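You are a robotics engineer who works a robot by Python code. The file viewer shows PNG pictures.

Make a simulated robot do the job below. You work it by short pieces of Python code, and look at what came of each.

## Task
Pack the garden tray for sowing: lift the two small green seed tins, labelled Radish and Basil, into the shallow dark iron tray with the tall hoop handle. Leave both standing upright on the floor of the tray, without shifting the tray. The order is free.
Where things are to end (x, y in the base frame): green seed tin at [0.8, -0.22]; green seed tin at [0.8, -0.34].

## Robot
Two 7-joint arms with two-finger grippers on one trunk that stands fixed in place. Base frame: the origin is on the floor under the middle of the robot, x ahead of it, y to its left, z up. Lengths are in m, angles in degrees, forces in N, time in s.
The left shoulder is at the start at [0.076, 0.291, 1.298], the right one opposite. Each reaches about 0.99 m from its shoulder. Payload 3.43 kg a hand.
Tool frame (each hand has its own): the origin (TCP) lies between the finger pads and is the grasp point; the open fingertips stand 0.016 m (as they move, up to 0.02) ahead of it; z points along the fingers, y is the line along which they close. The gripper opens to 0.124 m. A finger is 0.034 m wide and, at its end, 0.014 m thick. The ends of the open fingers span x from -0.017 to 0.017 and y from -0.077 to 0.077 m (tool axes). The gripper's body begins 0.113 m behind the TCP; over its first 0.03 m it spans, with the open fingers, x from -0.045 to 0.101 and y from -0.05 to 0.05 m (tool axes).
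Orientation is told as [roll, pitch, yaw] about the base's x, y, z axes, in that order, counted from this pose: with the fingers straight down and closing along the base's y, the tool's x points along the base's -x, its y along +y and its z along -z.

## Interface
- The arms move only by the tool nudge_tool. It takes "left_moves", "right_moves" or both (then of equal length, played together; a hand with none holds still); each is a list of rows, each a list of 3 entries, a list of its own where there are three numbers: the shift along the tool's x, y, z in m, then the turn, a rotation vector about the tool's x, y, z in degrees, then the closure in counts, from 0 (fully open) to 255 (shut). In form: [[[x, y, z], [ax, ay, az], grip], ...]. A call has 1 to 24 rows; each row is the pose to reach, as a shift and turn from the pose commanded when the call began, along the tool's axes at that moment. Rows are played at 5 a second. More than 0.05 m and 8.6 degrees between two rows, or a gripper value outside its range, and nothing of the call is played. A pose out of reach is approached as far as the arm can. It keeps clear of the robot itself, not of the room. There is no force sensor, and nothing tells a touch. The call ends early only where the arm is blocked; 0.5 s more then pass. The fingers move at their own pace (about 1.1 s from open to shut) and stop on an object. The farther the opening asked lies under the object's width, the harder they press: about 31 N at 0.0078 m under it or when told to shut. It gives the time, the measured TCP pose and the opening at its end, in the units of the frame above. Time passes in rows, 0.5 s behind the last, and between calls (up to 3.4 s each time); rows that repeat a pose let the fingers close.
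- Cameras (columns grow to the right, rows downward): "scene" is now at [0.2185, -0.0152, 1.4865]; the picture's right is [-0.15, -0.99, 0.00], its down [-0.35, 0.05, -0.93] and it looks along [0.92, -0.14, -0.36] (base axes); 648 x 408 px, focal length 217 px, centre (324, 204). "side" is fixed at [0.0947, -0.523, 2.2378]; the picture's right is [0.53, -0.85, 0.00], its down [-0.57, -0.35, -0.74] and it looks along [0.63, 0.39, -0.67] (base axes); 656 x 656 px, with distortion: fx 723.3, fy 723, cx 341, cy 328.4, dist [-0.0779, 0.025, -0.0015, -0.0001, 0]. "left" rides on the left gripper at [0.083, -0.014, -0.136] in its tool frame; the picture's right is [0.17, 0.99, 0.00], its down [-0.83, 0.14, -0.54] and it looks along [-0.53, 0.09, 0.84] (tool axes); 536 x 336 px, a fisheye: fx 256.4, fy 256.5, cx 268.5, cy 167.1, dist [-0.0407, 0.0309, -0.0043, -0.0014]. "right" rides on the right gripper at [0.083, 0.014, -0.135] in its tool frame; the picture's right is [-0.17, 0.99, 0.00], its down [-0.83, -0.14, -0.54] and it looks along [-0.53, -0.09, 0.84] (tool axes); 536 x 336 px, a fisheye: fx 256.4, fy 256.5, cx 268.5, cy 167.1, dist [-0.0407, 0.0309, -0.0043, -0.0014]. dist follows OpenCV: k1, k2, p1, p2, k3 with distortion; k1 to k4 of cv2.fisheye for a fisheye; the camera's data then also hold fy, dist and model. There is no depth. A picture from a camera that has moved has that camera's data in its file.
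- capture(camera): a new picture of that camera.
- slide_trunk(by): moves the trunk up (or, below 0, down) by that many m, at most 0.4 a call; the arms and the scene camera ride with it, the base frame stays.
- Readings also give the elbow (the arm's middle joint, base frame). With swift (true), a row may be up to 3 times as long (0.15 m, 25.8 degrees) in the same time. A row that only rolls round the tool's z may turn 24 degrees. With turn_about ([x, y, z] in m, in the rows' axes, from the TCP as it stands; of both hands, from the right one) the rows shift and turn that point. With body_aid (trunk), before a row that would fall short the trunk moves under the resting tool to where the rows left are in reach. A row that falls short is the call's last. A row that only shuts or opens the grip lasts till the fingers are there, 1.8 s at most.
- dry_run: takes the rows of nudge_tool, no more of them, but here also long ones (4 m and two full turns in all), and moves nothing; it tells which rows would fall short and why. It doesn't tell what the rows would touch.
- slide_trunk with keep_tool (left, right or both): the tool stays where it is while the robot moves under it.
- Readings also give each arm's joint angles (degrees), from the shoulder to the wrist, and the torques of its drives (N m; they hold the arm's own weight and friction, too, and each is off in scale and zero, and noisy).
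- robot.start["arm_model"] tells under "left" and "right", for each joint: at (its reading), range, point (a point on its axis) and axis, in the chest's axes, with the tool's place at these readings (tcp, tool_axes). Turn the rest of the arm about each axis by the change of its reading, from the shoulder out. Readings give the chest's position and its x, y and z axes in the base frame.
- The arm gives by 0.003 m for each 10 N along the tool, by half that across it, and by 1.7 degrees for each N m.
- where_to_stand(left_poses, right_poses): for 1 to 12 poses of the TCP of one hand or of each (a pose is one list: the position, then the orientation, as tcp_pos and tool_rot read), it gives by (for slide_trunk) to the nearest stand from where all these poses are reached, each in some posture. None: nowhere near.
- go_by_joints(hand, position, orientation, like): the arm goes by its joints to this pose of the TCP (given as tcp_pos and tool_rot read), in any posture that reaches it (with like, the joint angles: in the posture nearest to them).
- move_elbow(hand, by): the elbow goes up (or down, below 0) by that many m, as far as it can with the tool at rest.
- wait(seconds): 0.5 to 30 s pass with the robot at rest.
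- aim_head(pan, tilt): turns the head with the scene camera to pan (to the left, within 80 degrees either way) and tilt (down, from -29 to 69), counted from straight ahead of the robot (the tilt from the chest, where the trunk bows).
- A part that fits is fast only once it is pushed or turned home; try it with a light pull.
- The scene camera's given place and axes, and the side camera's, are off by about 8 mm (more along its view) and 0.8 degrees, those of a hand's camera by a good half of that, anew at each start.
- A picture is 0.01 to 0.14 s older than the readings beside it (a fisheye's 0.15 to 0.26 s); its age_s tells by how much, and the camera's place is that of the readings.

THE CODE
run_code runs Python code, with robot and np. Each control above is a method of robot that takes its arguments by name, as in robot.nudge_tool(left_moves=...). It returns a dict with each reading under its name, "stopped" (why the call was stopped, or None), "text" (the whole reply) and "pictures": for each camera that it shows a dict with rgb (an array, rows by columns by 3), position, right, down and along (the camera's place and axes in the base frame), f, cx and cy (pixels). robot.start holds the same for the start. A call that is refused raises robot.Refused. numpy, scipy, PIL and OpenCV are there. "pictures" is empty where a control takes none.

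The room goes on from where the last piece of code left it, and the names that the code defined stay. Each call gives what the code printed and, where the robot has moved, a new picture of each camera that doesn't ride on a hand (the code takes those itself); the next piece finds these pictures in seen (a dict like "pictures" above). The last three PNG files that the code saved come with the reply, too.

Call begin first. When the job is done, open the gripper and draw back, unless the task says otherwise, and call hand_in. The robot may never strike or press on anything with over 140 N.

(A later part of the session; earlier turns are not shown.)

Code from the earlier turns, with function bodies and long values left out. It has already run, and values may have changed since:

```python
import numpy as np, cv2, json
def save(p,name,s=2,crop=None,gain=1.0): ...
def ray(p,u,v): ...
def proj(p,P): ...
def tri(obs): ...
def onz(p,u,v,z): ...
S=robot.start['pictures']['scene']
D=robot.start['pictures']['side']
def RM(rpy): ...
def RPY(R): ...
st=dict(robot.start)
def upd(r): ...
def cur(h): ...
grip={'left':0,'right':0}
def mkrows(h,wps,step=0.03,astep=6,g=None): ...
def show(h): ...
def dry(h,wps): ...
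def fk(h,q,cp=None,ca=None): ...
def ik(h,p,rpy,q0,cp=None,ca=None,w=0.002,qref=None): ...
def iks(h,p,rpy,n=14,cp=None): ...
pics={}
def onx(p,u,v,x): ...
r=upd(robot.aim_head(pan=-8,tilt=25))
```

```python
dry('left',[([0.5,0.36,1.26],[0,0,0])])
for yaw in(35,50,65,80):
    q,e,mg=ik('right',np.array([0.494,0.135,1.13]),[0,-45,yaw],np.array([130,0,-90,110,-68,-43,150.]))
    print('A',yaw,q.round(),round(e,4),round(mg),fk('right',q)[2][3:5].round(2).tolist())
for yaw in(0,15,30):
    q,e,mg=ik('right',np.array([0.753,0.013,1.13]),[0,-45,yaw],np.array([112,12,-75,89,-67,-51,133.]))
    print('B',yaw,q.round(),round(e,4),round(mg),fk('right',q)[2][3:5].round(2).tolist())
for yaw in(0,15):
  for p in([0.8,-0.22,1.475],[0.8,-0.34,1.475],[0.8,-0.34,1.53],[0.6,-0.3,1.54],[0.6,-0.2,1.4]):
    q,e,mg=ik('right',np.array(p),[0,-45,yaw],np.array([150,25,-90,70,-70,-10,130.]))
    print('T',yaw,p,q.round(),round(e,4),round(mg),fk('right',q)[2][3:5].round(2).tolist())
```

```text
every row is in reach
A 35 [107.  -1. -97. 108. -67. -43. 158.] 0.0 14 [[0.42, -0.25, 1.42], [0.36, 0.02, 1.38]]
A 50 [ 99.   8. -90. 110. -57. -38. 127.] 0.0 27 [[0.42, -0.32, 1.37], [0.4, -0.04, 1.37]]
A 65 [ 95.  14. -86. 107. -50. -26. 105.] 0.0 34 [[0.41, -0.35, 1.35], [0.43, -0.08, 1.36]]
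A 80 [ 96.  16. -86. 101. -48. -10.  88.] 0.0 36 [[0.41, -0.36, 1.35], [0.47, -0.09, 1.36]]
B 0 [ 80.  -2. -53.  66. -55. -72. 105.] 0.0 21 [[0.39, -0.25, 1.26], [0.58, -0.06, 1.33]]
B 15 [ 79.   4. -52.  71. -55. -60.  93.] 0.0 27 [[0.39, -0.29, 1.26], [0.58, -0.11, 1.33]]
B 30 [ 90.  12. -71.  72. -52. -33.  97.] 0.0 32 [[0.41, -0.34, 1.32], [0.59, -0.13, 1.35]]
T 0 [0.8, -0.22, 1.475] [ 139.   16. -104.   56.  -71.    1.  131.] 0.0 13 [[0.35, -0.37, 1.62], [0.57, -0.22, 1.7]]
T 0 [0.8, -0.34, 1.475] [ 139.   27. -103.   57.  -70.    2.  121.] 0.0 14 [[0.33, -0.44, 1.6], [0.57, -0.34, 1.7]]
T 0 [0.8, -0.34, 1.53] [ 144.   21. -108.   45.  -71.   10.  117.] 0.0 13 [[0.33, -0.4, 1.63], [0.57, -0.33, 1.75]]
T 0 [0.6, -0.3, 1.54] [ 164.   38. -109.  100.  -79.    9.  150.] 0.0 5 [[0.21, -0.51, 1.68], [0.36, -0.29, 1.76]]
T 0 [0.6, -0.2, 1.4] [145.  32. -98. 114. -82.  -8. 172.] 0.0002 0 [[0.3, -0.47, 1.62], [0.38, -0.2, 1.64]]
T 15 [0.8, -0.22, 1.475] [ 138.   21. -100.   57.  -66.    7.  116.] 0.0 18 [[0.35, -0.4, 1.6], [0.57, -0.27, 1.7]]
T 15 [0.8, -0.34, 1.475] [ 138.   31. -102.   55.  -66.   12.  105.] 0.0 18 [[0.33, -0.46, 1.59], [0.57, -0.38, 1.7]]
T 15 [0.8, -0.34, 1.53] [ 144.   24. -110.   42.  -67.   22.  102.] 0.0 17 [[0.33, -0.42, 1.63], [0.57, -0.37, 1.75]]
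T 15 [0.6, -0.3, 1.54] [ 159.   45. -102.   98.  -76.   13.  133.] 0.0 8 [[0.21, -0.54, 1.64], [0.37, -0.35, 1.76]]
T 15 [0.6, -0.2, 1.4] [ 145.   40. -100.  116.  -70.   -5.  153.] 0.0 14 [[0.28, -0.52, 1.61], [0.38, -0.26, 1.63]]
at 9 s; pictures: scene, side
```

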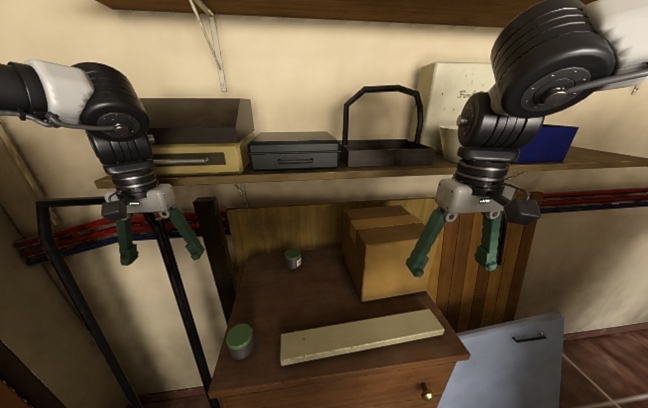

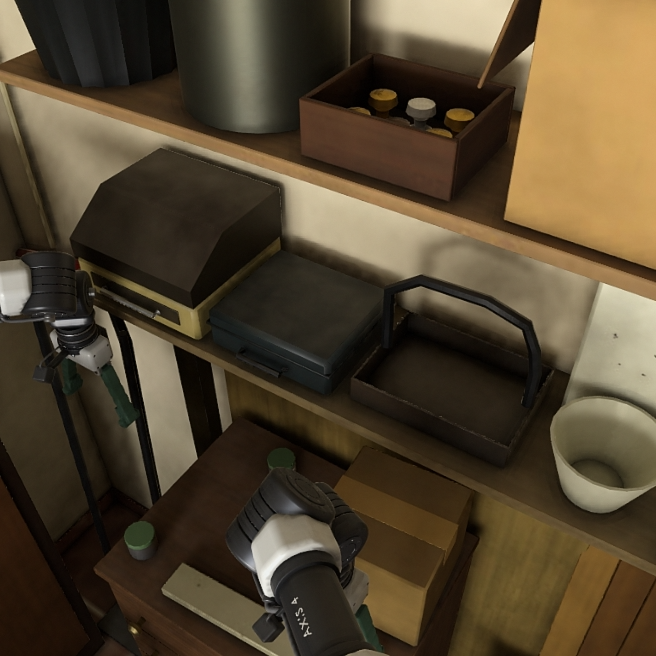

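```python
def move(h,wps,step=0.03,astep=6,g=None,hold=0,pr=True):
    rows=mkrows(h,wps,step,astep,g)
    rows+= [rows[-1]]*hold
    assert len(rows)<=24,len(rows)
    if g is not None: grip[h]=g
    r=upd(robot.nudge_tool(**{h+'_moves':rows}))
    if pr: show(h)
    if r['stopped']: print(r['text'])
    return r
S2=seen['scene']
move('left',[([0.5,0.36,1.28],[0,0,0])])
print('box top FL',tri([(S,756/2,468/2),(pics['d'],961/2,265/2),(S2,358,233)]))
print('box top BL',tri([(S,701/2,402/2),(D,731/2,896/2)]))
U=pics['u']
# upper shelf front edge: intersect planes
def plane(p,a,b):
    o,d1=ray(p,*a);_,d2=ray(p,*b);n=np.cross(d1,d2);return o,n/np.linalg.norm(n)
def edge(pl1,pl2,y):
    A=np.array([pl1[1],pl2[1],[0,1,0]]);b=np.array([pl1[0]@pl1[1],pl2[0]@pl2[1],y]);return np.linalg.solve(A,b).round(3)
print('upper shelf front top edge',edge(plane(U,(100/2,196/2),(800/2,325/2)),plane(D,(500/2,282/2),(1200/2,525/2)),-0.3))
q0=np.array(st['right_joint angles'])
for tp,trpy in [([0.48,-0.22,1.40],[0,-45,30]),([0.45,-0.25,1.40],[0,-30,30])]:
    q1,e,mg=ik('right',np.array(tp),trpy,np.array([145,40,-100,116,-70,-5,153.]));print(q1.round(),e,mg)
    for s in np.linspace(0,1,9):
        P,R,pts=fk('right',q0+(q1-q0)*s);print(round(s,2),P.round(2),R[:,2].round(2),pts[3].round(2),pts[4].round(2))
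```

```text
left [0.4993, 0.3584, 1.2788] [-0.1, -0.2, -0.1] w 0.1239 q [154.0, 39.0, -132.0, 103.9, -74.6, 33.5, 145.4] el [0.2555, 0.5177, 1.6342] tq [20.89, -6.91, 9.26, -7.0, 0.22, -0.21, -0.04] stopped None t 10.0
box top FL (array([ 0.6012, -0.1802,  1.2761]), [0.0105, 0.012, 0.0222])
box top BL (array([ 0.7577, -0.1636,  1.2879]), [0.0063, 0.0063])
upper shelf front top edge [ 0.684 -0.3    1.838]
[146.  57. -89. 135. -71.   5. 147.] 3.67588647216843e-05 8.502563347652426
0.0 [ 0.44 -0.29  1.32] [ 0.  0. -1.] [ 0.23 -0.49  1.68] [ 0.39 -0.27  1.63]
0.12 [ 0.44 -0.41  1.37] [ 0.2   0.01 -0.98] [ 0.12 -0.56  1.68] [ 0.34 -0.39  1.67]
0.25 [ 0.41 -0.48  1.38] [ 0.35  0.08 -0.93] [ 0.03 -0.61  1.63] [ 0.27 -0.48  1.66]
0.38 [ 0.41 -0.5   1.36] [ 0.46  0.19 -0.86] [-0.01 -0.65  1.55] [ 0.24 -0.54  1.63]
0.5 [ 0.42 -0.47  1.33] [ 0.53  0.33 -0.78] [ 0.01 -0.67  1.47] [ 0.23 -0.55  1.58]
0.62 [ 0.45 -0.41  1.33] [ 0.54  0.44 -0.71] [ 0.06 -0.68  1.43] [ 0.26 -0.53  1.56]
0.75 [ 0.47 -0.33  1.35] [ 0.53  0.5  -0.68] [ 0.13 -0.66  1.43] [ 0.29 -0.48  1.57]
0.88 [ 0.48 -0.26  1.38] [ 0.54  0.48 -0.69] [ 0.19 -0.64  1.48] [ 0.29 -0.41  1.59]
1.0 [ 0.48 -0.22  1.4 ] [ 0.61  0.35 -0.71] [ 0.21 -0.6   1.56] [ 0.28 -0.33  1.63]
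[156.  53. -97. 129. -76.  23. 143.] 2.5807258579339207e-05 8.012085234143541
0.0 [ 0.44 -0.29  1.32] [ 0.  0. -1.] [ 0.23 -0.49  1.68] [ 0.39 -0.27  1.63]
0.12 [ 0.43 -0.41  1.38] [ 0.18  0.03 -0.98] [ 0.11 -0.56  1.68] [ 0.33 -0.39  1.67]
0.25 [ 0.4  -0.48  1.38] [ 0.32  0.14 -0.94] [ 0.03 -0.61  1.62] [ 0.27 -0.49  1.67]
0.38 [ 0.39 -0.5   1.36] [ 0.41  0.29 -0.86] [-0.01 -0.65  1.54] [ 0.23 -0.55  1.63]
0.5 [ 0.41 -0.46  1.34] [ 0.44  0.45 -0.78] [ 0.01 -0.67  1.46] [ 0.24 -0.57  1.58]
0.62 [ 0.43 -0.39  1.34] [ 0.4   0.56 -0.72] [ 0.08 -0.67  1.42] [ 0.28 -0.54  1.56]
0.75 [ 0.45 -0.31  1.35] [ 0.34  0.58 -0.74] [ 0.15 -0.66  1.44] [ 0.31 -0.48  1.58]
0.88 [ 0.45 -0.26  1.37] [ 0.34  0.48 -0.81] [ 0.2  -0.63  1.51] [ 0.31 -0.4   1.63]
1.0 [ 0.45 -0.25  1.4 ] [ 0.43  0.25 -0.87] [ 0.2  -0.58  1.6 ] [ 0.28 -0.32  1.66]
at 10 s; pictures: scene, side
```

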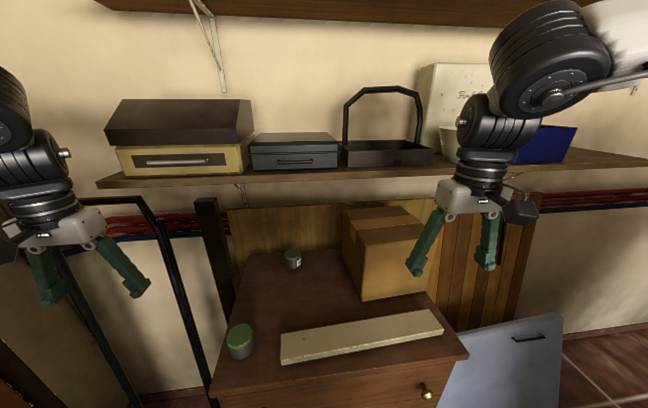

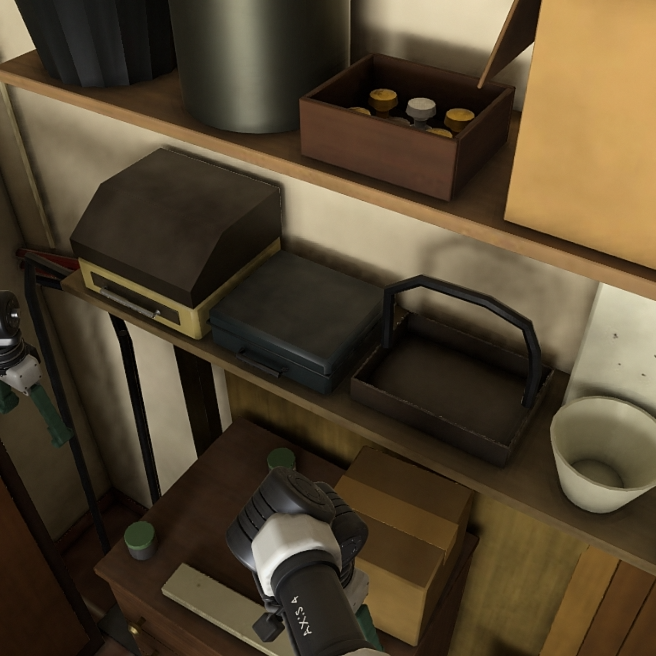

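```python
print('left cabinet foot',onz(pics['d'],470/2,645/2,0))
r=upd(robot.aim_head(pan=-78,tilt=20))
p=robot.capture(camera='scene')['pictures']['scene'];save(p,'a.png',2,gain=1.4)
r=upd(robot.aim_head(pan=-8,tilt=25))
```

```text
left cabinet foot [ 0.5319  0.6232 -0.    ]
at 14 s; pictures: scene, side, a.png
```

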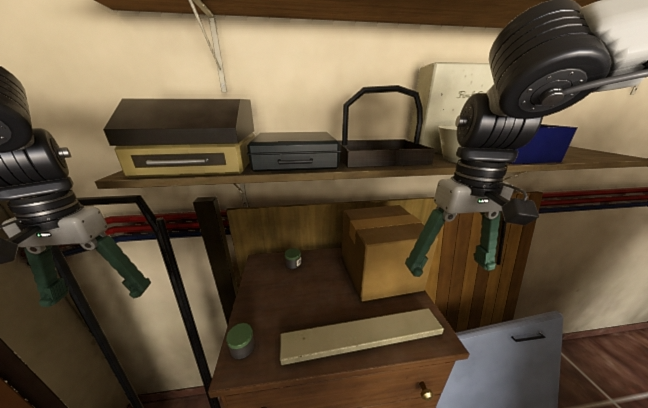

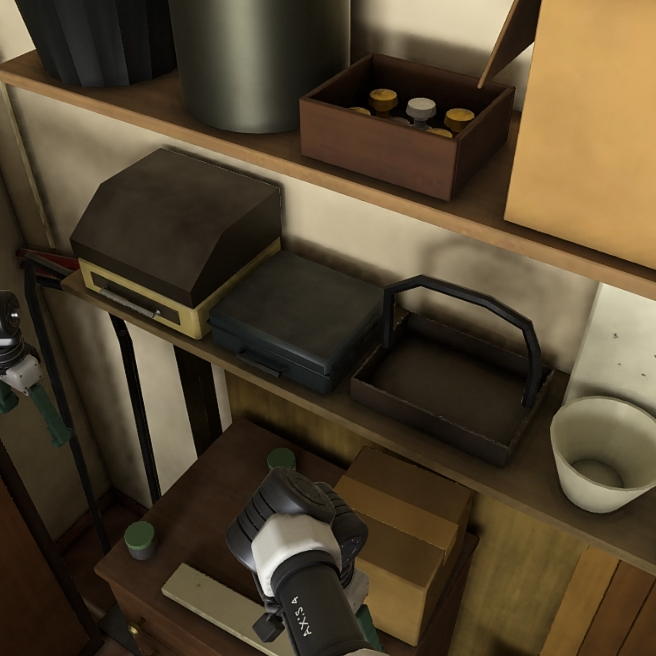

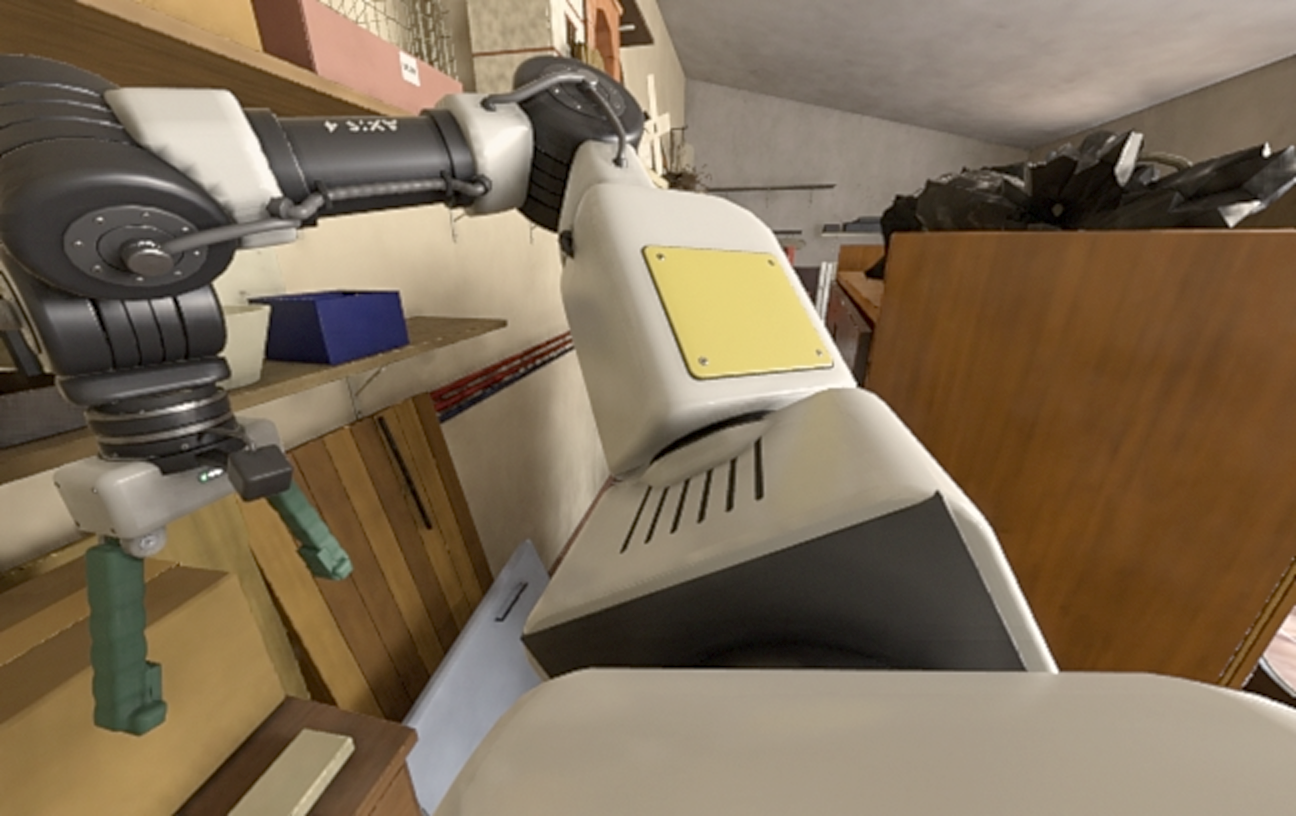

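```python
W=[p]
for n,(pan,tilt) in {'a':(-78,-20),'b':(-80,45)}.items():
    r=upd(robot.aim_head(pan=pan,tilt=tilt))
    q=robot.capture(camera='scene')['pictures']['scene'];W.append(q);save(q,n+'.png',2,gain=1.4);print(q['position'])
print(p['position'],ray(p,893/2,233/2))
r=upd(robot.aim_head(pan=-8,tilt=25))
```

```text
[ 0.0704 -0.0841  1.6745]
[ 0.0679 -0.0875  1.5635]
[ 0.0738 -0.1009  1.6058] (array([ 0.0738, -0.1009,  1.6058]), array([-0.27036468, -0.96230367,  0.02957338]))
at 19 s; pictures: scene, side, a.png, b.png
```

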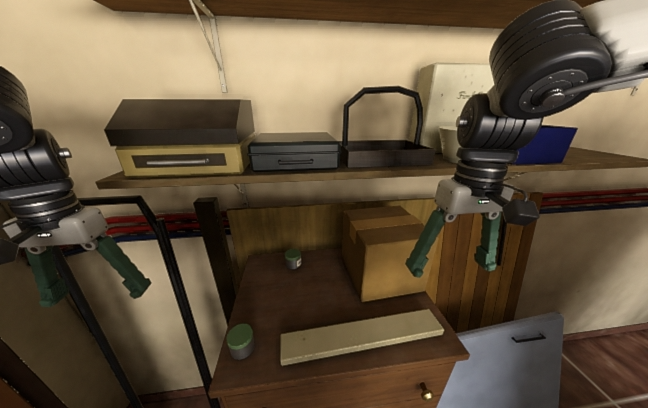

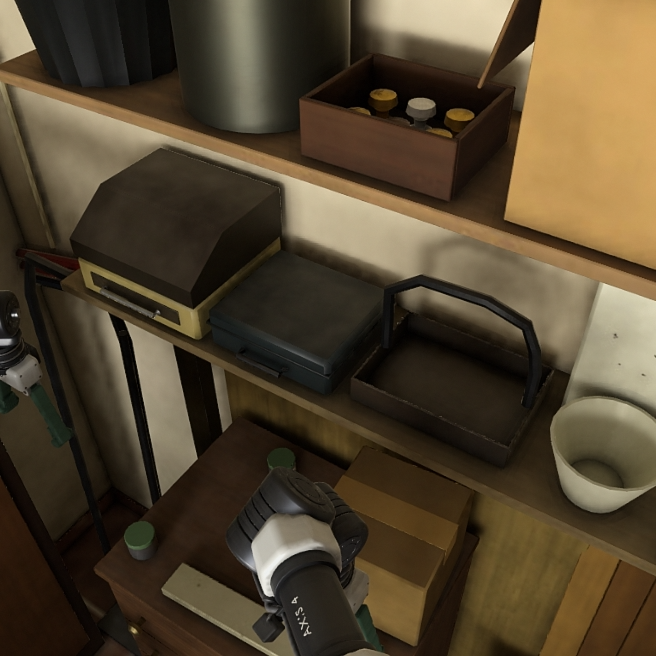

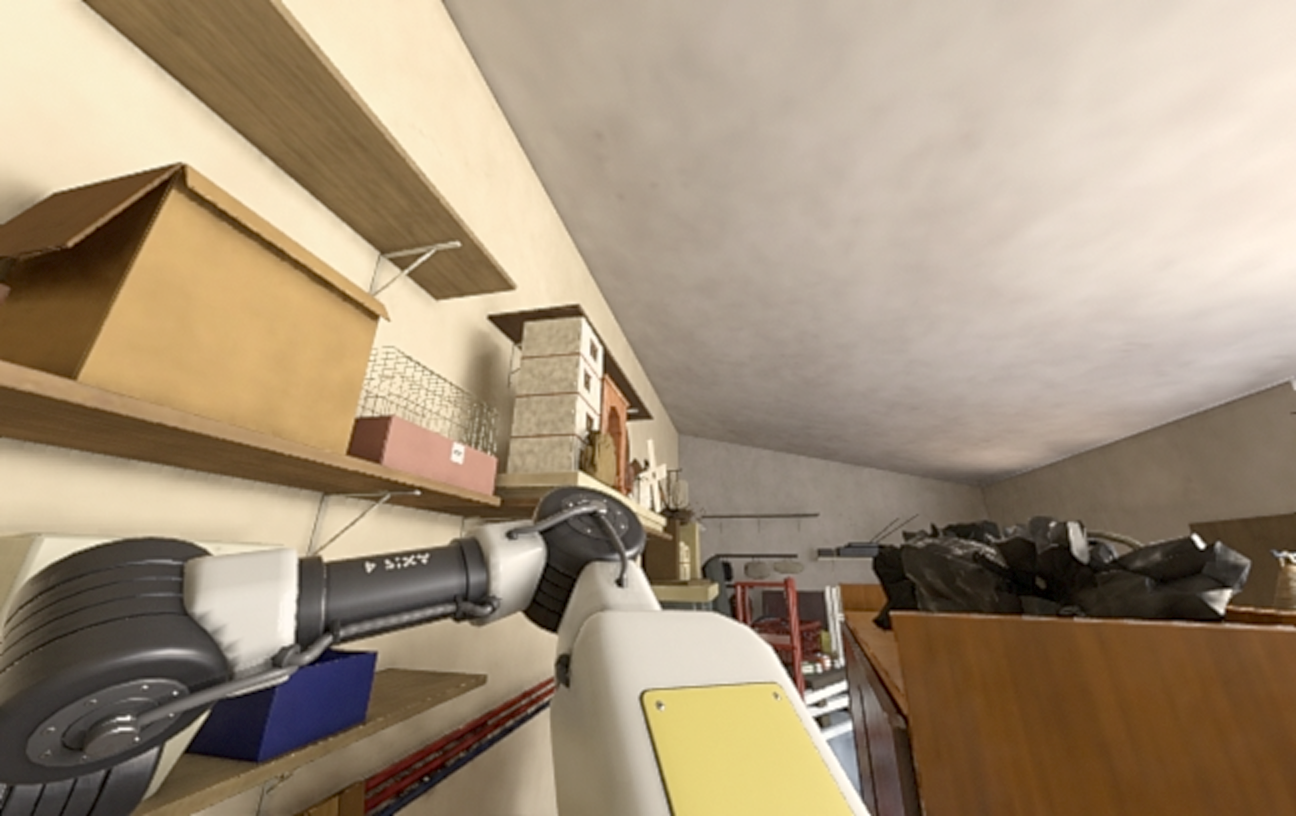

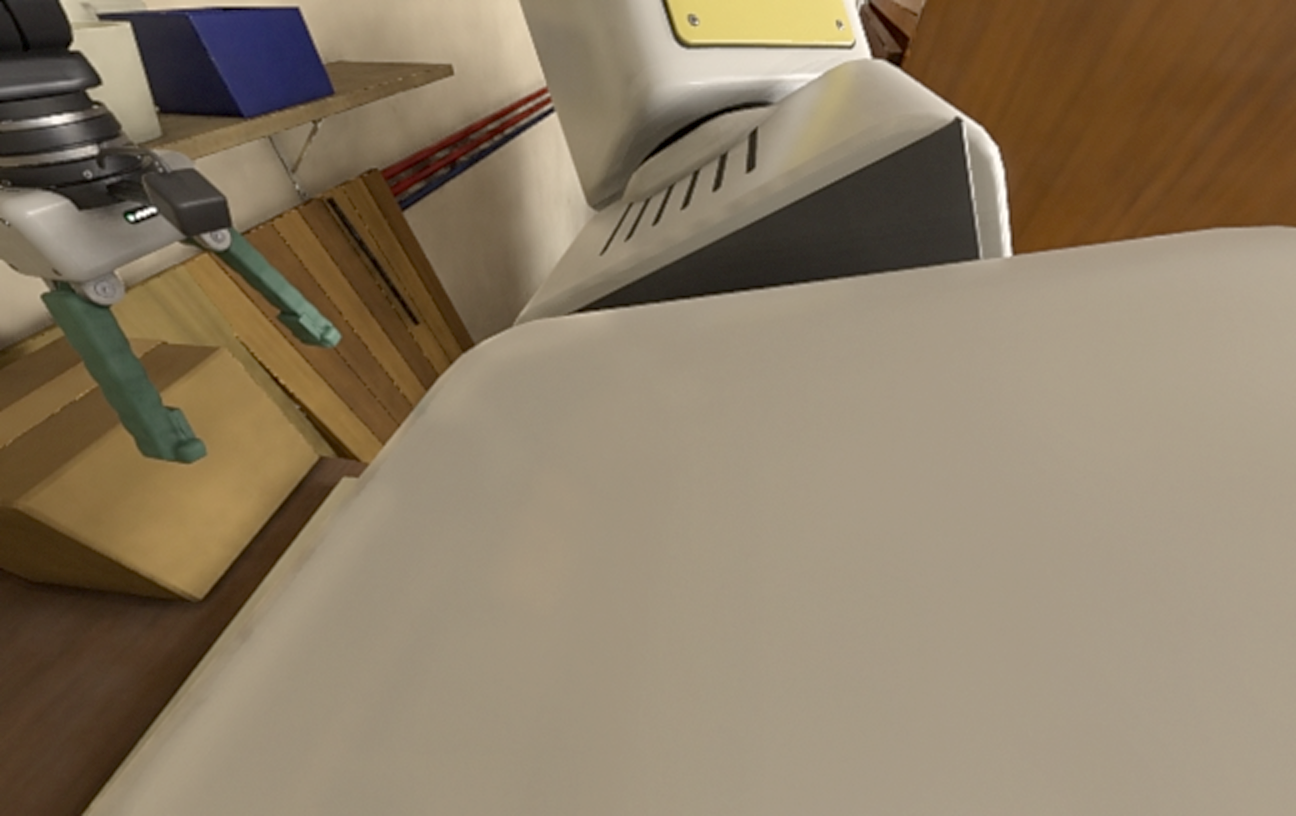

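```python
print(tri([(W[0],892/2-.25,233/2-.25),(W[1],890/2-.25,613/2-.25)]))
print(tri([(W[0],507/2-.25,322/2-.25),(W[1],486/2-.25,676/2-.25),(W[2],453/2-.25,66/2-.25)]))
print(tri([(W[0],507/2-.25,322/2-.25),(W[1],486/2-.25,676/2-.25)]))
```

```text
(array([-0.0859, -0.6767,  1.6241]), [0.0004, 0.0004])
(array([ 0.7009, -1.1888,  1.4232]), [0.003, 0.0083, 0.0057])
(array([ 0.7247, -1.2243,  1.4157]), [0.0054, 0.0054])
at 19 s; pictures: none, as the robot has not moved
```

```python
r=upd(robot.slide_trunk(by=-0.13,keep_tool='right'));print(r['text'])
print(fk('right',st['right_joint angles'])[2][1])
```

```text
time_s: 21.1
left_tcp_pos: [0.4972, 0.3599, 1.1871]
left_tool_rot: [0.0, 0.1, -0.1]
left_grip_width: 0.1239
left_joint angles: [168.3, 43.6, -128.4, 111.4, -78.5, 33.1, 148.6]
left_joint torques: [17.24, -8.41, 9.72, -7.75, 0.47, -0.32, -0.03]
left_elbow: [0.2759, 0.5361, 1.5266]
right_tcp_pos: [0.4379, -0.2911, 1.3225]
right_tool_rot: [0.2, -0.2, 0.1]
right_grip_width: 0.1241
right_joint angles: [4.7, 146.0, 55.3, 110.9, -82.6, 52.7, 152.9]
right_joint torques: [13.63, 5.98, 6.55, -5.67, 0.12, 0.02, 0.32]
right_elbow: [0.2165, -0.4825, 1.6109]
right hand out of reach, approached as far as the arm can: row 1
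trunk travel left (down, up): [-0.461, 0.13]
chest position: [0.0555, -0.0006, 1.3164]
chest axes: [[0.8954, 0.0001, -0.4453], [0.0, 1.0, 0.0001], [0.4453, -0.0001, 0.8954]]
head pan, tilt: [-8.0, 25.0]
[ 0.073408  -0.291598   1.3074649]
at 21 s; pictures: scene, side
```

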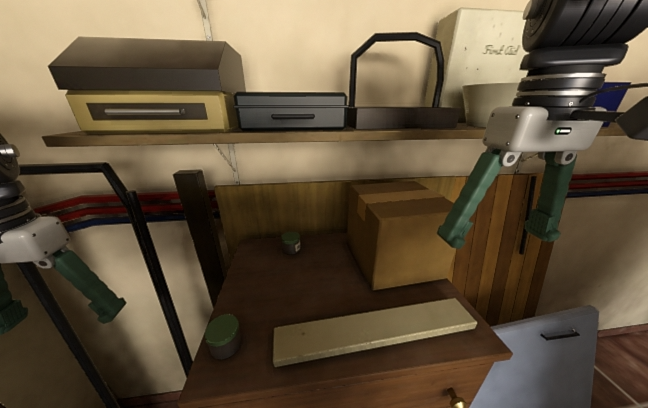

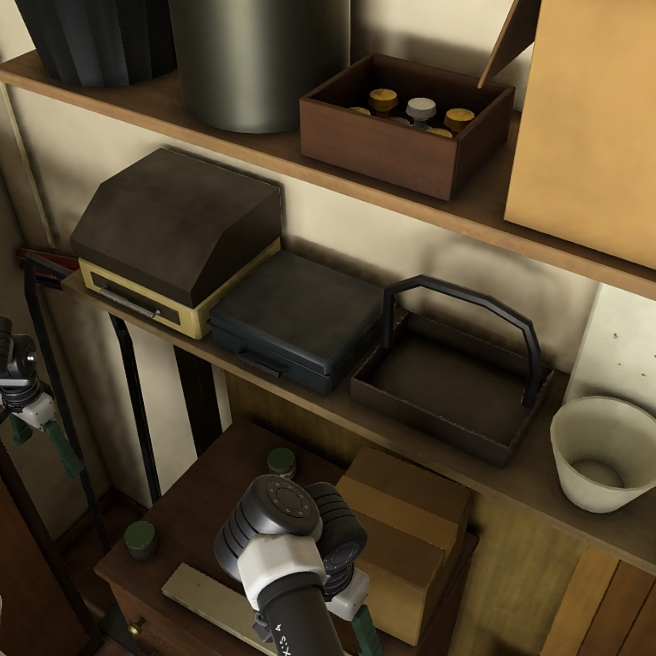

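```python
def sim(h,qa,qb,n=7):
    for s in np.linspace(0,1,n):
        q=np.array(qa)+(np.array(qb)-np.array(qa))*s
        P,R,pts=fk(h,q);e=pts[3]
        d=np.linalg.norm([max(0,e[0]+0.082),max(0,e[1]+0.66),max(0,e[2]-1.63)])
        print('  ',round(s,2),'tcp',P.round(2),'z',R[:,2].round(2),'el',e.round(3),'wr',pts[4].round(2),'clear',d.round(3))
q0=np.array(st['right_joint angles'])
qa=np.array([-10,93,85,105,-70,20,150.]);qb=np.array([140,87,-65,105,-70,20,150.]);qc=np.array([145,50,-85,115,-68,-5,145.])
sim('right',q0,qa);print();sim('right',qa,qb);print();sim('right',qb,qc)
```

```text
0.0 tcp [ 0.44 -0.29  1.32] z [ 0.  0. -1.] el [ 0.214 -0.485  1.611] wr [ 0.38 -0.26  1.62] clear 0.344
   0.17 tcp [ 0.47 -0.3   1.33] z [ 0.12  0.16 -0.98] el [ 0.211 -0.533  1.576] wr [ 0.38 -0.32  1.62] clear 0.32
   0.33 tcp [ 0.5  -0.31  1.35] z [ 0.24  0.3  -0.92] el [ 0.203 -0.575  1.535] wr [ 0.37 -0.38  1.62] clear 0.297
   0.5 tcp [ 0.52 -0.34  1.37] z [ 0.38  0.41 -0.83] el [ 0.188 -0.612  1.491] wr [ 0.36 -0.44  1.62] clear 0.274
   0.67 tcp [ 0.54 -0.38  1.39] z [ 0.52  0.47 -0.71] el [ 0.167 -0.641  1.444] wr [ 0.35 -0.5   1.6 ] clear 0.249
   0.83 tcp [ 0.55 -0.44  1.4 ] z [ 0.67  0.48 -0.57] el [ 0.139 -0.662  1.395] wr [ 0.32 -0.56  1.58] clear 0.221
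   1.0 tcp [ 0.56 -0.51  1.41] z [ 0.8   0.42 -0.44] el [ 0.107 -0.674  1.348] wr [ 0.29 -0.62  1.55] clear 0.189

   0.0 tcp [ 0.56 -0.51  1.41] z [ 0.8   0.42 -0.44] el [ 0.107 -0.674  1.348] wr [ 0.29 -0.62  1.55] clear 0.189
   0.17 tcp [ 0.55 -0.52  1.41] z [ 0.81  0.4  -0.43] el [ 0.097 -0.675  1.345] wr [ 0.28 -0.63  1.55] clear 0.179
   0.33 tcp [ 0.55 -0.53  1.41] z [ 0.81  0.4  -0.42] el [ 0.093 -0.676  1.338] wr [ 0.27 -0.63  1.54] clear 0.175
   0.5 tcp [ 0.55 -0.53  1.4 ] z [ 0.81  0.41 -0.42] el [ 0.095 -0.676  1.331] wr [ 0.28 -0.64  1.54] clear 0.177
   0.67 tcp [ 0.55 -0.52  1.4 ] z [ 0.8   0.43 -0.41] el [ 0.101 -0.676  1.329] wr [ 0.28 -0.63  1.53] clear 0.183
   0.83 tcp [ 0.56 -0.51  1.4 ] z [ 0.79  0.44 -0.42] el [ 0.108 -0.675  1.331] wr [ 0.29 -0.63  1.54] clear 0.19
   1.0 tcp [ 0.56 -0.5   1.41] z [ 0.79  0.44 -0.43] el [ 0.113 -0.674  1.34 ] wr [ 0.29 -0.62  1.54] clear 0.195

   0.0 tcp [ 0.56 -0.5   1.41] z [ 0.79  0.44 -0.43] el [ 0.113 -0.674  1.34 ] wr [ 0.29 -0.62  1.54] clear 0.195
   0.17 tcp [ 0.59 -0.45  1.4 ] z [ 0.76  0.44 -0.48] el [ 0.151 -0.667  1.356] wr [ 0.33 -0.58  1.55] clear 0.233
   0.33 tcp [ 0.61 -0.41  1.38] z [ 0.73  0.43 -0.52] el [ 0.188 -0.655  1.372] wr [ 0.36 -0.53  1.55] clear 0.27
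   0.5 tcp [ 0.63 -0.36  1.37] z [ 0.71  0.42 -0.56] el [ 0.222 -0.638  1.39 ] wr [ 0.39 -0.48  1.55] clear 0.305
   0.67 tcp [ 0.64 -0.31  1.35] z [ 0.7  0.4 -0.6] el [ 0.255 -0.618  1.407] wr [ 0.41 -0.43  1.54] clear 0.339
   0.83 tcp [ 0.64 -0.26  1.34] z [ 0.69  0.38 -0.62] el [ 0.284 -0.594  1.424] wr [ 0.42 -0.38  1.54] clear 0.372
   1.0 tcp [ 0.64 -0.21  1.32] z [ 0.69  0.35 -0.64] el [ 0.311 -0.566  1.44 ] wr [ 0.43 -0.33  1.53] clear 0.404
at 21 s; pictures: none, as the robot has not moved
```

```python
qa=np.array([-10,94,85,120,-68,20,145.]);qb=np.array([140,86,-65,120,-68,20,145.])
sim('right',q0,qa,5);sim('right',qa,qb,4)
def goq(h,q):
    P,R,_=fk(h,q)
    try:
        r=upd(robot.go_by_joints(hand=h,position=P.round(4).tolist(),orientation=RPY(R).round(2).tolist(),like=list(map(float,q))));show(h)
        return r
    except robot.Refused as e: print('refused',e)
move('left',[([0.53,0.33,1.19],[0,0,0])])
goq('right',qa)
```

```text
0.0 tcp [ 0.44 -0.29  1.32] z [ 0.  0. -1.] el [ 0.214 -0.485  1.611] wr [ 0.38 -0.26  1.62] clear 0.344
   0.25 tcp [ 0.47 -0.3   1.32] z [ 0.15  0.2  -0.97] el [ 0.208 -0.554  1.557] wr [ 0.37 -0.34  1.61] clear 0.309
   0.5 tcp [ 0.49 -0.31  1.34] z [ 0.33  0.37 -0.87] el [ 0.189 -0.61   1.493] wr [ 0.35 -0.41  1.6 ] clear 0.276
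   0.75 tcp [ 0.51 -0.35  1.36] z [ 0.53  0.48 -0.7 ] el [ 0.156 -0.65   1.423] wr [ 0.32 -0.48  1.57] clear 0.239
   1.0 tcp [ 0.52 -0.41  1.38] z [ 0.72  0.48 -0.5 ] el [ 0.111 -0.673  1.353] wr [ 0.27 -0.55  1.54] clear 0.193
   0.0 tcp [ 0.52 -0.41  1.38] z [ 0.72  0.48 -0.5 ] el [ 0.111 -0.673  1.353] wr [ 0.27 -0.55  1.54] clear 0.193
   0.33 tcp [ 0.52 -0.44  1.38] z [ 0.74  0.46 -0.49] el [ 0.093 -0.676  1.34 ] wr [ 0.26 -0.56  1.53] clear 0.175
   0.67 tcp [ 0.52 -0.43  1.37] z [ 0.73  0.49 -0.47] el [ 0.103 -0.676  1.328] wr [ 0.27 -0.56  1.52] clear 0.185
   1.0 tcp [ 0.53 -0.41  1.38] z [ 0.71  0.51 -0.49] el [ 0.119 -0.673  1.342] wr [ 0.28 -0.55  1.53] clear 0.201
left [0.533, 0.3301, 1.1914] [0.2, 0.1, 0.0] w 0.1239 q [164.6, 37.5, -126.6, 104.7, -77.5, 34.2, 148.8] el [0.3017, 0.5066, 1.534] tq [21.21, -6.69, 8.69, -6.73, 0.36, -0.34, 0.01] stopped None t 22.0
right [0.5233, -0.4132, 1.3843] [45.9, -43.7, -22.9] w 0.1241 q [14.5, 94.7, 59.0, 119.9, -65.5, 20.9, 145.4] el [0.1035, -0.6726, 1.3625] tq [7.98, 18.46, 9.01, -3.08, 2.13, -0.26, 0.26] stopped None t 25.2
at 25 s; pictures: scene, side
```

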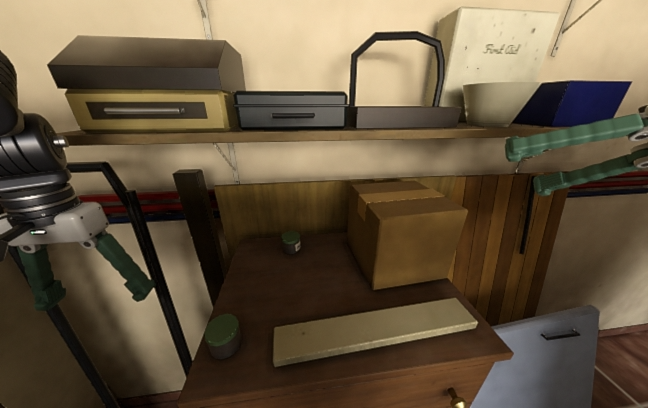

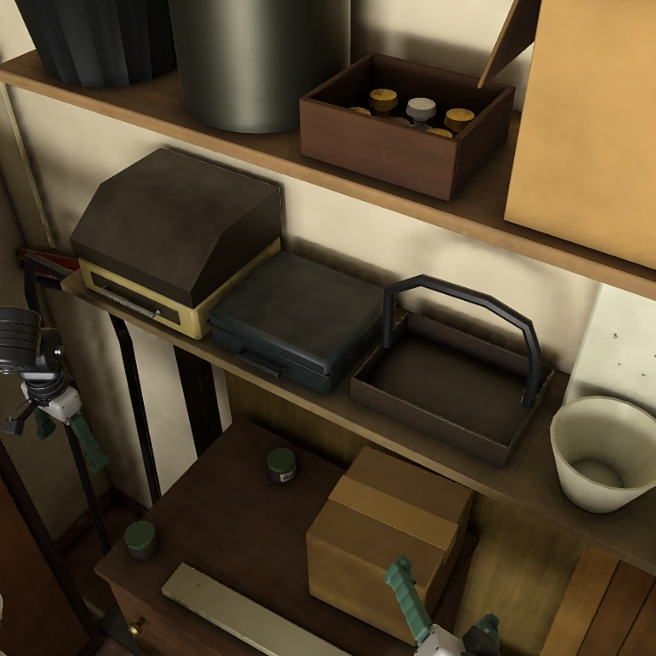

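```python
D2=seen['side']
q=np.array(st['right_joint angles'])
qb=np.array([140,80,-68,120,-68,15,145.])
sim('right',q,qb,5)
r=goq('right',qb)
qc,e,mg=ik('right',np.array([0.52,-0.2,1.38]),[0,-45,30],np.array([145,50,-85,120,-68,-5,145.]));print(qc.round(),e,mg)
sim('right',st['right_joint angles'],qc,5)
```

```text
0.0 tcp [ 0.52 -0.41  1.38] z [ 0.72  0.48 -0.5 ] el [ 0.102 -0.672  1.36 ] wr [ 0.27 -0.55  1.54] clear 0.184
   0.25 tcp [ 0.52 -0.43  1.37] z [ 0.74  0.47 -0.48] el [ 0.093 -0.676  1.336] wr [ 0.27 -0.56  1.52] clear 0.175
   0.5 tcp [ 0.53 -0.42  1.36] z [ 0.73  0.49 -0.47] el [ 0.11  -0.675  1.318] wr [ 0.28 -0.57  1.5 ] clear 0.192
   0.75 tcp [ 0.55 -0.4   1.36] z [ 0.71  0.52 -0.48] el [ 0.138 -0.672  1.323] wr [ 0.3  -0.55  1.51] clear 0.22
   1.0 tcp [ 0.55 -0.37  1.36] z [ 0.7   0.49 -0.53] el [ 0.157 -0.665  1.355] wr [ 0.31 -0.52  1.53] clear 0.239
right [0.5533, -0.373, 1.3584] [43.1, -43.8, -18.3] w 0.1241 q [-49.1, 100.3, 121.7, 120.1, -69.6, 14.4, 144.4] el [0.1618, -0.6625, 1.3497] tq [13.33, 4.15, 10.89, -3.21, 2.73, -0.43, 0.31] stopped None t 32.9
[162.  51. -82. 125. -77.  14. 146.] 3.125668541700122e-05 6.908435167870138
   0.0 tcp [ 0.55 -0.37  1.36] z [ 0.69  0.49 -0.53] el [ 0.161 -0.663  1.348] wr [ 0.32 -0.52  1.53] clear 0.243
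   0.25 tcp [ 0.52 -0.46  1.35] z [ 0.78  0.38 -0.5 ] el [ 0.089 -0.675  1.319] wr [ 0.26 -0.57  1.51] clear 0.171
   0.5 tcp [ 0.53 -0.4   1.33] z [ 0.72  0.55 -0.42] el [ 0.142 -0.664  1.248] wr [ 0.29 -0.57  1.46] clear 0.224
   0.75 tcp [ 0.54 -0.24  1.36] z [ 0.54  0.68 -0.5 ] el [ 0.264 -0.624  1.31 ] wr [ 0.35 -0.45  1.51] clear 0.348
   1.0 tcp [ 0.52 -0.2   1.38] z [ 0.61  0.35 -0.71] el [ 0.259 -0.566  1.502] wr [ 0.31 -0.31  1.6 ] clear 0.354
at 33 s; pictures: scene, side
```

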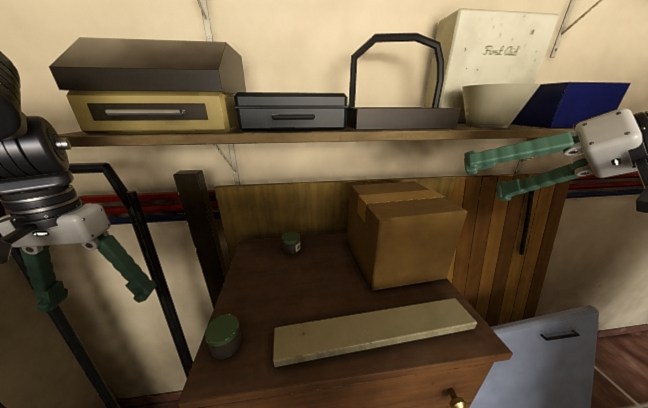

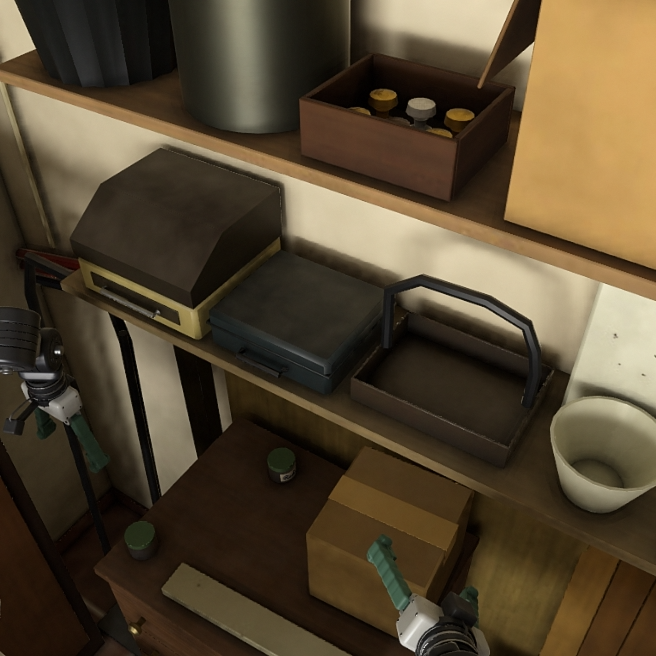

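```python
print(r['text'])
q=np.array(st['right_joint angles'])
for qt in ([95,75,-25,128,-62,0,140.],[100,55,-35,130,-62,-10,140.]):
    print(qt);sim('right',q,qt,7)
```

```text
time_s: 32.9
left_tcp_pos: [0.5302, 0.3311, 1.1895]
left_tool_rot: [0.1, 0.0, 0.0]
left_grip_width: 0.1239
left_joint angles: [164.9, 37.5, -127.2, 105.0, -76.7, 34.2, 149.1]
left_joint torques: [25.42, -6.3, 11.17, -7.7, 0.43, -0.5, 0.03]
left_elbow: [0.3002, 0.5057, 1.5339]
right_tcp_pos: [0.5533, -0.373, 1.3584]
right_tool_rot: [43.1, -43.8, -18.3]
right_grip_width: 0.1241
right_joint angles: [-49.1, 100.3, 121.7, 120.1, -69.6, 14.4, 144.4]
right_joint torques: [13.33, 4.15, 10.89, -3.21, 2.73, -0.43, 0.31]
right_elbow: [0.1618, -0.6625, 1.3497]
trunk travel left (down, up): [-0.461, 0.129]
chest position: [0.055, 0.0019, 1.3169]
chest axes: [[0.8947, 0.0, -0.4467], [0.0, 1.0, 0.0], [0.4467, 0.0, 0.8947]]
head pan, tilt: [-8.0, 25.0]
[95, 75, -25, 128, -62, 0, 140.0]
   0.0 tcp [ 0.55 -0.37  1.36] z [ 0.69  0.49 -0.53] el [ 0.161 -0.663  1.348] wr [ 0.32 -0.52  1.53] clear 0.243
   0.17 tcp [ 0.55 -0.41  1.37] z [ 0.76  0.4  -0.52] el [ 0.127 -0.668  1.356] wr [ 0.29 -0.53  1.53] clear 0.209
   0.33 tcp [ 0.54 -0.44  1.36] z [ 0.8   0.35 -0.48] el [ 0.101 -0.673  1.342] wr [ 0.27 -0.54  1.51] clear 0.183
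   0.5 tcp [ 0.54 -0.45  1.35] z [ 0.83  0.35 -0.44] el [ 0.095 -0.675  1.315] wr [ 0.27 -0.55  1.49] clear 0.177
   0.67 tcp [ 0.55 -0.43  1.35] z [ 0.83  0.39 -0.39] el [ 0.111 -0.673  1.289] wr [ 0.28 -0.55  1.47] clear 0.193
   0.83 tcp [ 0.57 -0.38  1.35] z [ 0.81  0.46 -0.36] el [ 0.146 -0.667  1.279] wr [ 0.3  -0.53  1.46] clear 0.228
   1.0 tcp [ 0.57 -0.32  1.36] z [ 0.78  0.53 -0.35] el [ 0.188 -0.657  1.294] wr [ 0.32 -0.49  1.47] clear 0.27
[100, 55, -35, 130, -62, -10, 140.0]
   0.0 tcp [ 0.55 -0.37  1.36] z [ 0.69  0.49 -0.53] el [ 0.161 -0.663  1.348] wr [ 0.32 -0.52  1.53] clear 0.243
   0.17 tcp [ 0.55 -0.44  1.36] z [ 0.78  0.36 -0.51] el [ 0.11  -0.672  1.342] wr [ 0.28 -0.54  1.52] clear 0.192
   0.33 tcp [ 0.54 -0.48  1.33] z [ 0.83  0.31 -0.46] el [ 0.082 -0.675  1.301] wr [ 0.27 -0.57  1.48] clear 0.164
   0.5 tcp [ 0.55 -0.46  1.31] z [ 0.85  0.36 -0.4 ] el [ 0.095 -0.67   1.247] wr [ 0.28 -0.58  1.43] clear 0.177
   0.67 tcp [ 0.58 -0.39  1.3 ] z [ 0.82  0.47 -0.33] el [ 0.15  -0.654  1.209] wr [ 0.31 -0.55  1.41] clear 0.232
   0.83 tcp [ 0.59 -0.28  1.31] z [ 0.74  0.61 -0.29] el [ 0.23  -0.628  1.212] wr [ 0.36 -0.48  1.41] clear 0.314
   1.0 tcp [ 0.58 -0.16  1.34] z [ 0.65  0.7  -0.31] el [ 0.306 -0.594  1.266] wr [ 0.38 -0.39  1.44] clear 0.394
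at 33 s; pictures: none, as the robot has not moved
```

```python
dry('right',[([0.51,-0.37,1.42],[35,-45,-10])])
move('right',[([0.51,-0.37,1.42],[35,-45,-10])])
q=np.array(st['right_joint angles'])
for qt in ([115,70,-40,128,-66,5,140.],[130,60,-55,128,-66,0,140.],[140,50,-65,128,-66,0,140.]):
    print(qt);sim('right',q,qt,7)
```

```text
every row is in reach
right [0.5095, -0.3703, 1.4248] [35.0, -45.0, -10.4] w 0.1241 q [-20.1, 105.1, 106.0, 117.0, -80.3, 23.0, 144.3] el [0.1644, -0.6528, 1.3968] tq [9.95, 10.99, 7.86, -3.48, 1.86, -0.25, 0.26] stopped None t 34.0
[115, 70, -40, 128, -66, 5, 140.0]
   0.0 tcp [ 0.51 -0.37  1.42] z [ 0.67  0.46 -0.58] el [ 0.165 -0.655  1.398] wr [ 0.27 -0.5   1.6 ] clear 0.247
   0.17 tcp [ 0.51 -0.42  1.42] z [ 0.75  0.37 -0.55] el [ 0.119 -0.666  1.386] wr [ 0.25 -0.52  1.58] clear 0.201
   0.33 tcp [ 0.51 -0.46  1.4 ] z [ 0.79  0.35 -0.5 ] el [ 0.095 -0.674  1.352] wr [ 0.24 -0.55  1.55] clear 0.177
   0.5 tcp [ 0.52 -0.45  1.38] z [ 0.81  0.39 -0.45] el [ 0.101 -0.676  1.313] wr [ 0.25 -0.56  1.52] clear 0.183
   0.67 tcp [ 0.54 -0.41  1.37] z [ 0.79  0.47 -0.4 ] el [ 0.134 -0.673  1.287] wr [ 0.27 -0.55  1.49] clear 0.216
   0.83 tcp [ 0.55 -0.34  1.37] z [ 0.74  0.55 -0.38] el [ 0.182 -0.662  1.289] wr [ 0.3  -0.51  1.49] clear 0.264
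   1.0 tcp [ 0.56 -0.27  1.37] z [ 0.69  0.6  -0.4 ] el [ 0.228 -0.646  1.323] wr [ 0.33 -0.46  1.5 ] clear 0.31
[130, 60, -55, 128, -66, 0, 140.0]
   0.0 tcp [ 0.51 -0.37  1.42] z [ 0.67  0.46 -0.58] el [ 0.165 -0.655  1.398] wr [ 0.27 -0.5   1.6 ] clear 0.247
   0.17 tcp [ 0.51 -0.44  1.42] z [ 0.77  0.36 -0.53] el [ 0.112 -0.669  1.377] wr [ 0.24 -0.53  1.58] clear 0.194
   0.33 tcp [ 0.51 -0.47  1.39] z [ 0.81  0.35 -0.47] el [ 0.094 -0.676  1.33 ] wr [ 0.24 -0.56  1.54] clear 0.176
   0.5 tcp [ 0.53 -0.45  1.37] z [ 0.81  0.42 -0.41] el [ 0.118 -0.675  1.285] wr [ 0.26 -0.57  1.5 ] clear 0.2
   0.67 tcp [ 0.56 -0.37  1.37] z [ 0.77  0.53 -0.36] el [ 0.175 -0.663  1.268] wr [ 0.3  -0.54  1.48] clear 0.257
   0.83 tcp [ 0.57 -0.28  1.38] z [ 0.7   0.61 -0.36] el [ 0.239 -0.641  1.297] wr [ 0.33 -0.47  1.49] clear 0.322
   1.0 tcp [ 0.56 -0.19  1.39] z [ 0.67  0.61 -0.42] el [ 0.281 -0.611  1.37 ] wr [ 0.34 -0.39  1.52] clear 0.366
[140, 50, -65, 128, -66, 0, 140.0]
   0.0 tcp [ 0.51 -0.37  1.42] z [ 0.67  0.46 -0.58] el [ 0.165 -0.655  1.398] wr [ 0.27 -0.5   1.6 ] clear 0.247
   0.17 tcp [ 0.5  -0.44  1.41] z [ 0.77  0.36 -0.52] el [ 0.107 -0.671  1.367] wr [ 0.24 -0.54  1.57] clear 0.189
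   0.33 tcp [ 0.51 -0.47  1.38] z [ 0.81  0.38 -0.45] el [ 0.097 -0.677  1.307] wr [ 0.24 -0.58  1.52] clear 0.179
   0.5 tcp [ 0.54 -0.42  1.36] z [ 0.79  0.49 -0.38] el [ 0.14  -0.669  1.259] wr [ 0.28 -0.57  1.48] clear 0.222
   0.67 tcp [ 0.56 -0.32  1.37] z [ 0.7   0.63 -0.34] el [ 0.218 -0.647  1.257] wr [ 0.33 -0.52  1.47] clear 0.3
   0.83 tcp [ 0.56 -0.2   1.38] z [ 0.61  0.69 -0.38] el [ 0.291 -0.612  1.316] wr [ 0.36 -0.42  1.51] clear 0.376
   1.0 tcp [ 0.54 -0.12  1.38] z [ 0.6   0.63 -0.5 ] el [ 0.318 -0.567  1.421] wr [ 0.34 -0.32  1.54] clear 0.411
at 34 s; pictures: scene, side
```

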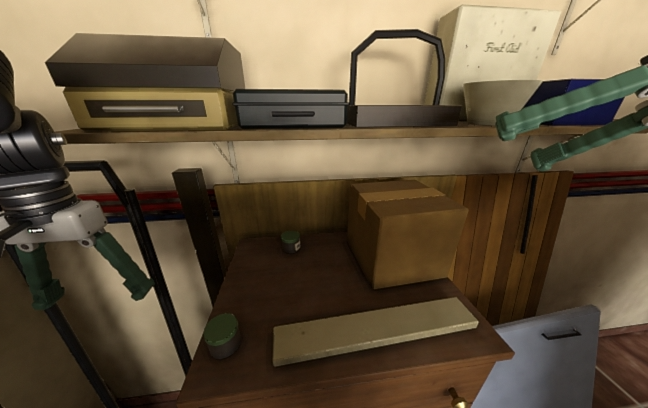

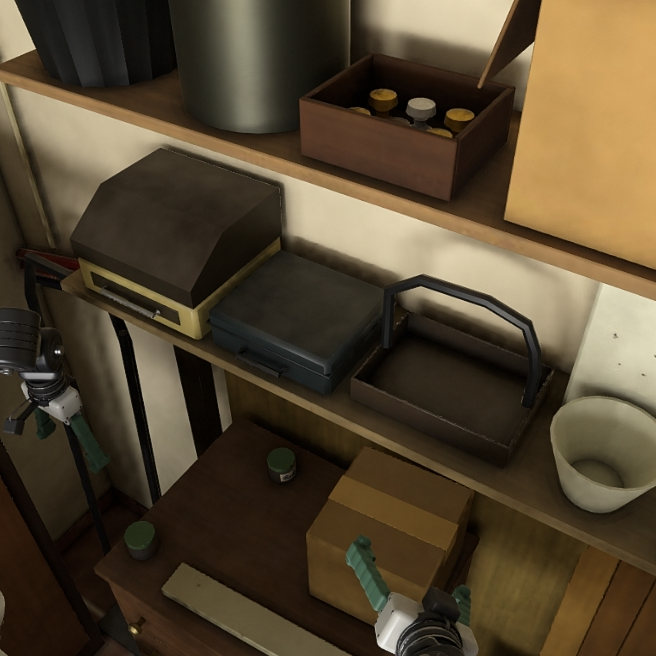

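```python
r=goq('right',np.array([142,48,-68,128,-66,0,140.]))
```

```text
right [0.5372, -0.1046, 1.3709] [6.0, -58.0, 39.1] w 0.1241 q [140.2, 47.5, -65.4, 127.8, -67.9, -0.3, 139.7] el [0.3283, -0.5551, 1.4281] tq [16.73, -3.61, 8.77, -4.38, 1.47, -0.76, 0.34] stopped None t 43.4
at 43 s; pictures: scene, side
```

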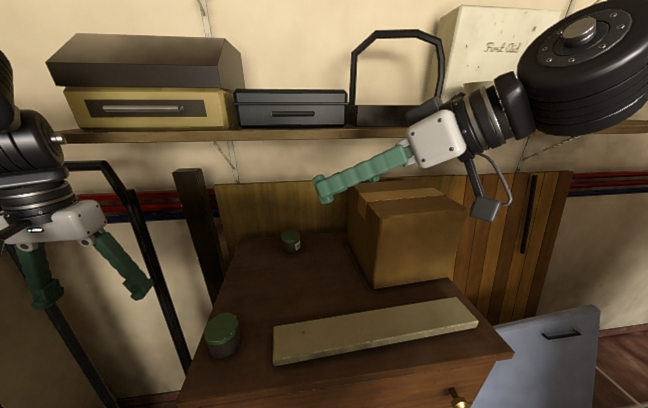

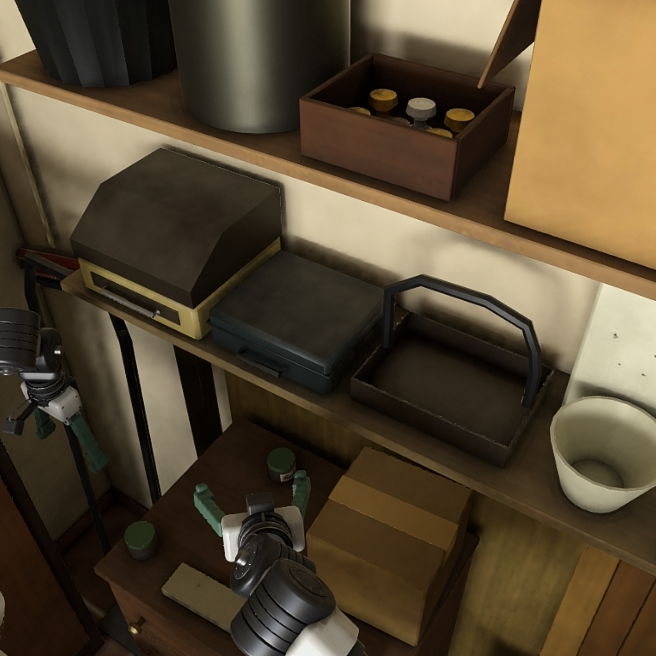

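```python
r=upd(robot.slide_trunk(by=0.1));show('right');show('left');print(st['chest position'])
wp=[([0.60,-0.24,1.55],[0,-50,20])]
dry('right',wp)
```

```text
right [0.5399, -0.1047, 1.4667] [6.2, -58.1, 39.3] w 0.1241 q [108.7, 40.3, -47.5, 120.2, -79.8, -6.5, 128.7] el [0.335, -0.5231, 1.4688] tq [20.56, -1.15, 9.09, -1.98, 1.68, -0.42, 0.31] stopped None t 45.1
left [0.5331, 0.3312, 1.2873] [0.1, 0.0, 0.0] w 0.1239 q [142.2, 35.6, -119.6, 93.6, -83.5, 30.4, 141.6] el [0.2967, 0.4928, 1.6119] tq [23.61, -4.77, 10.31, -6.53, 0.2, -0.23, 0.07] stopped None t 45.1
[0.0117, 0.0013, 1.4228]
every row is in reach
at 45 s; pictures: scene, side
```

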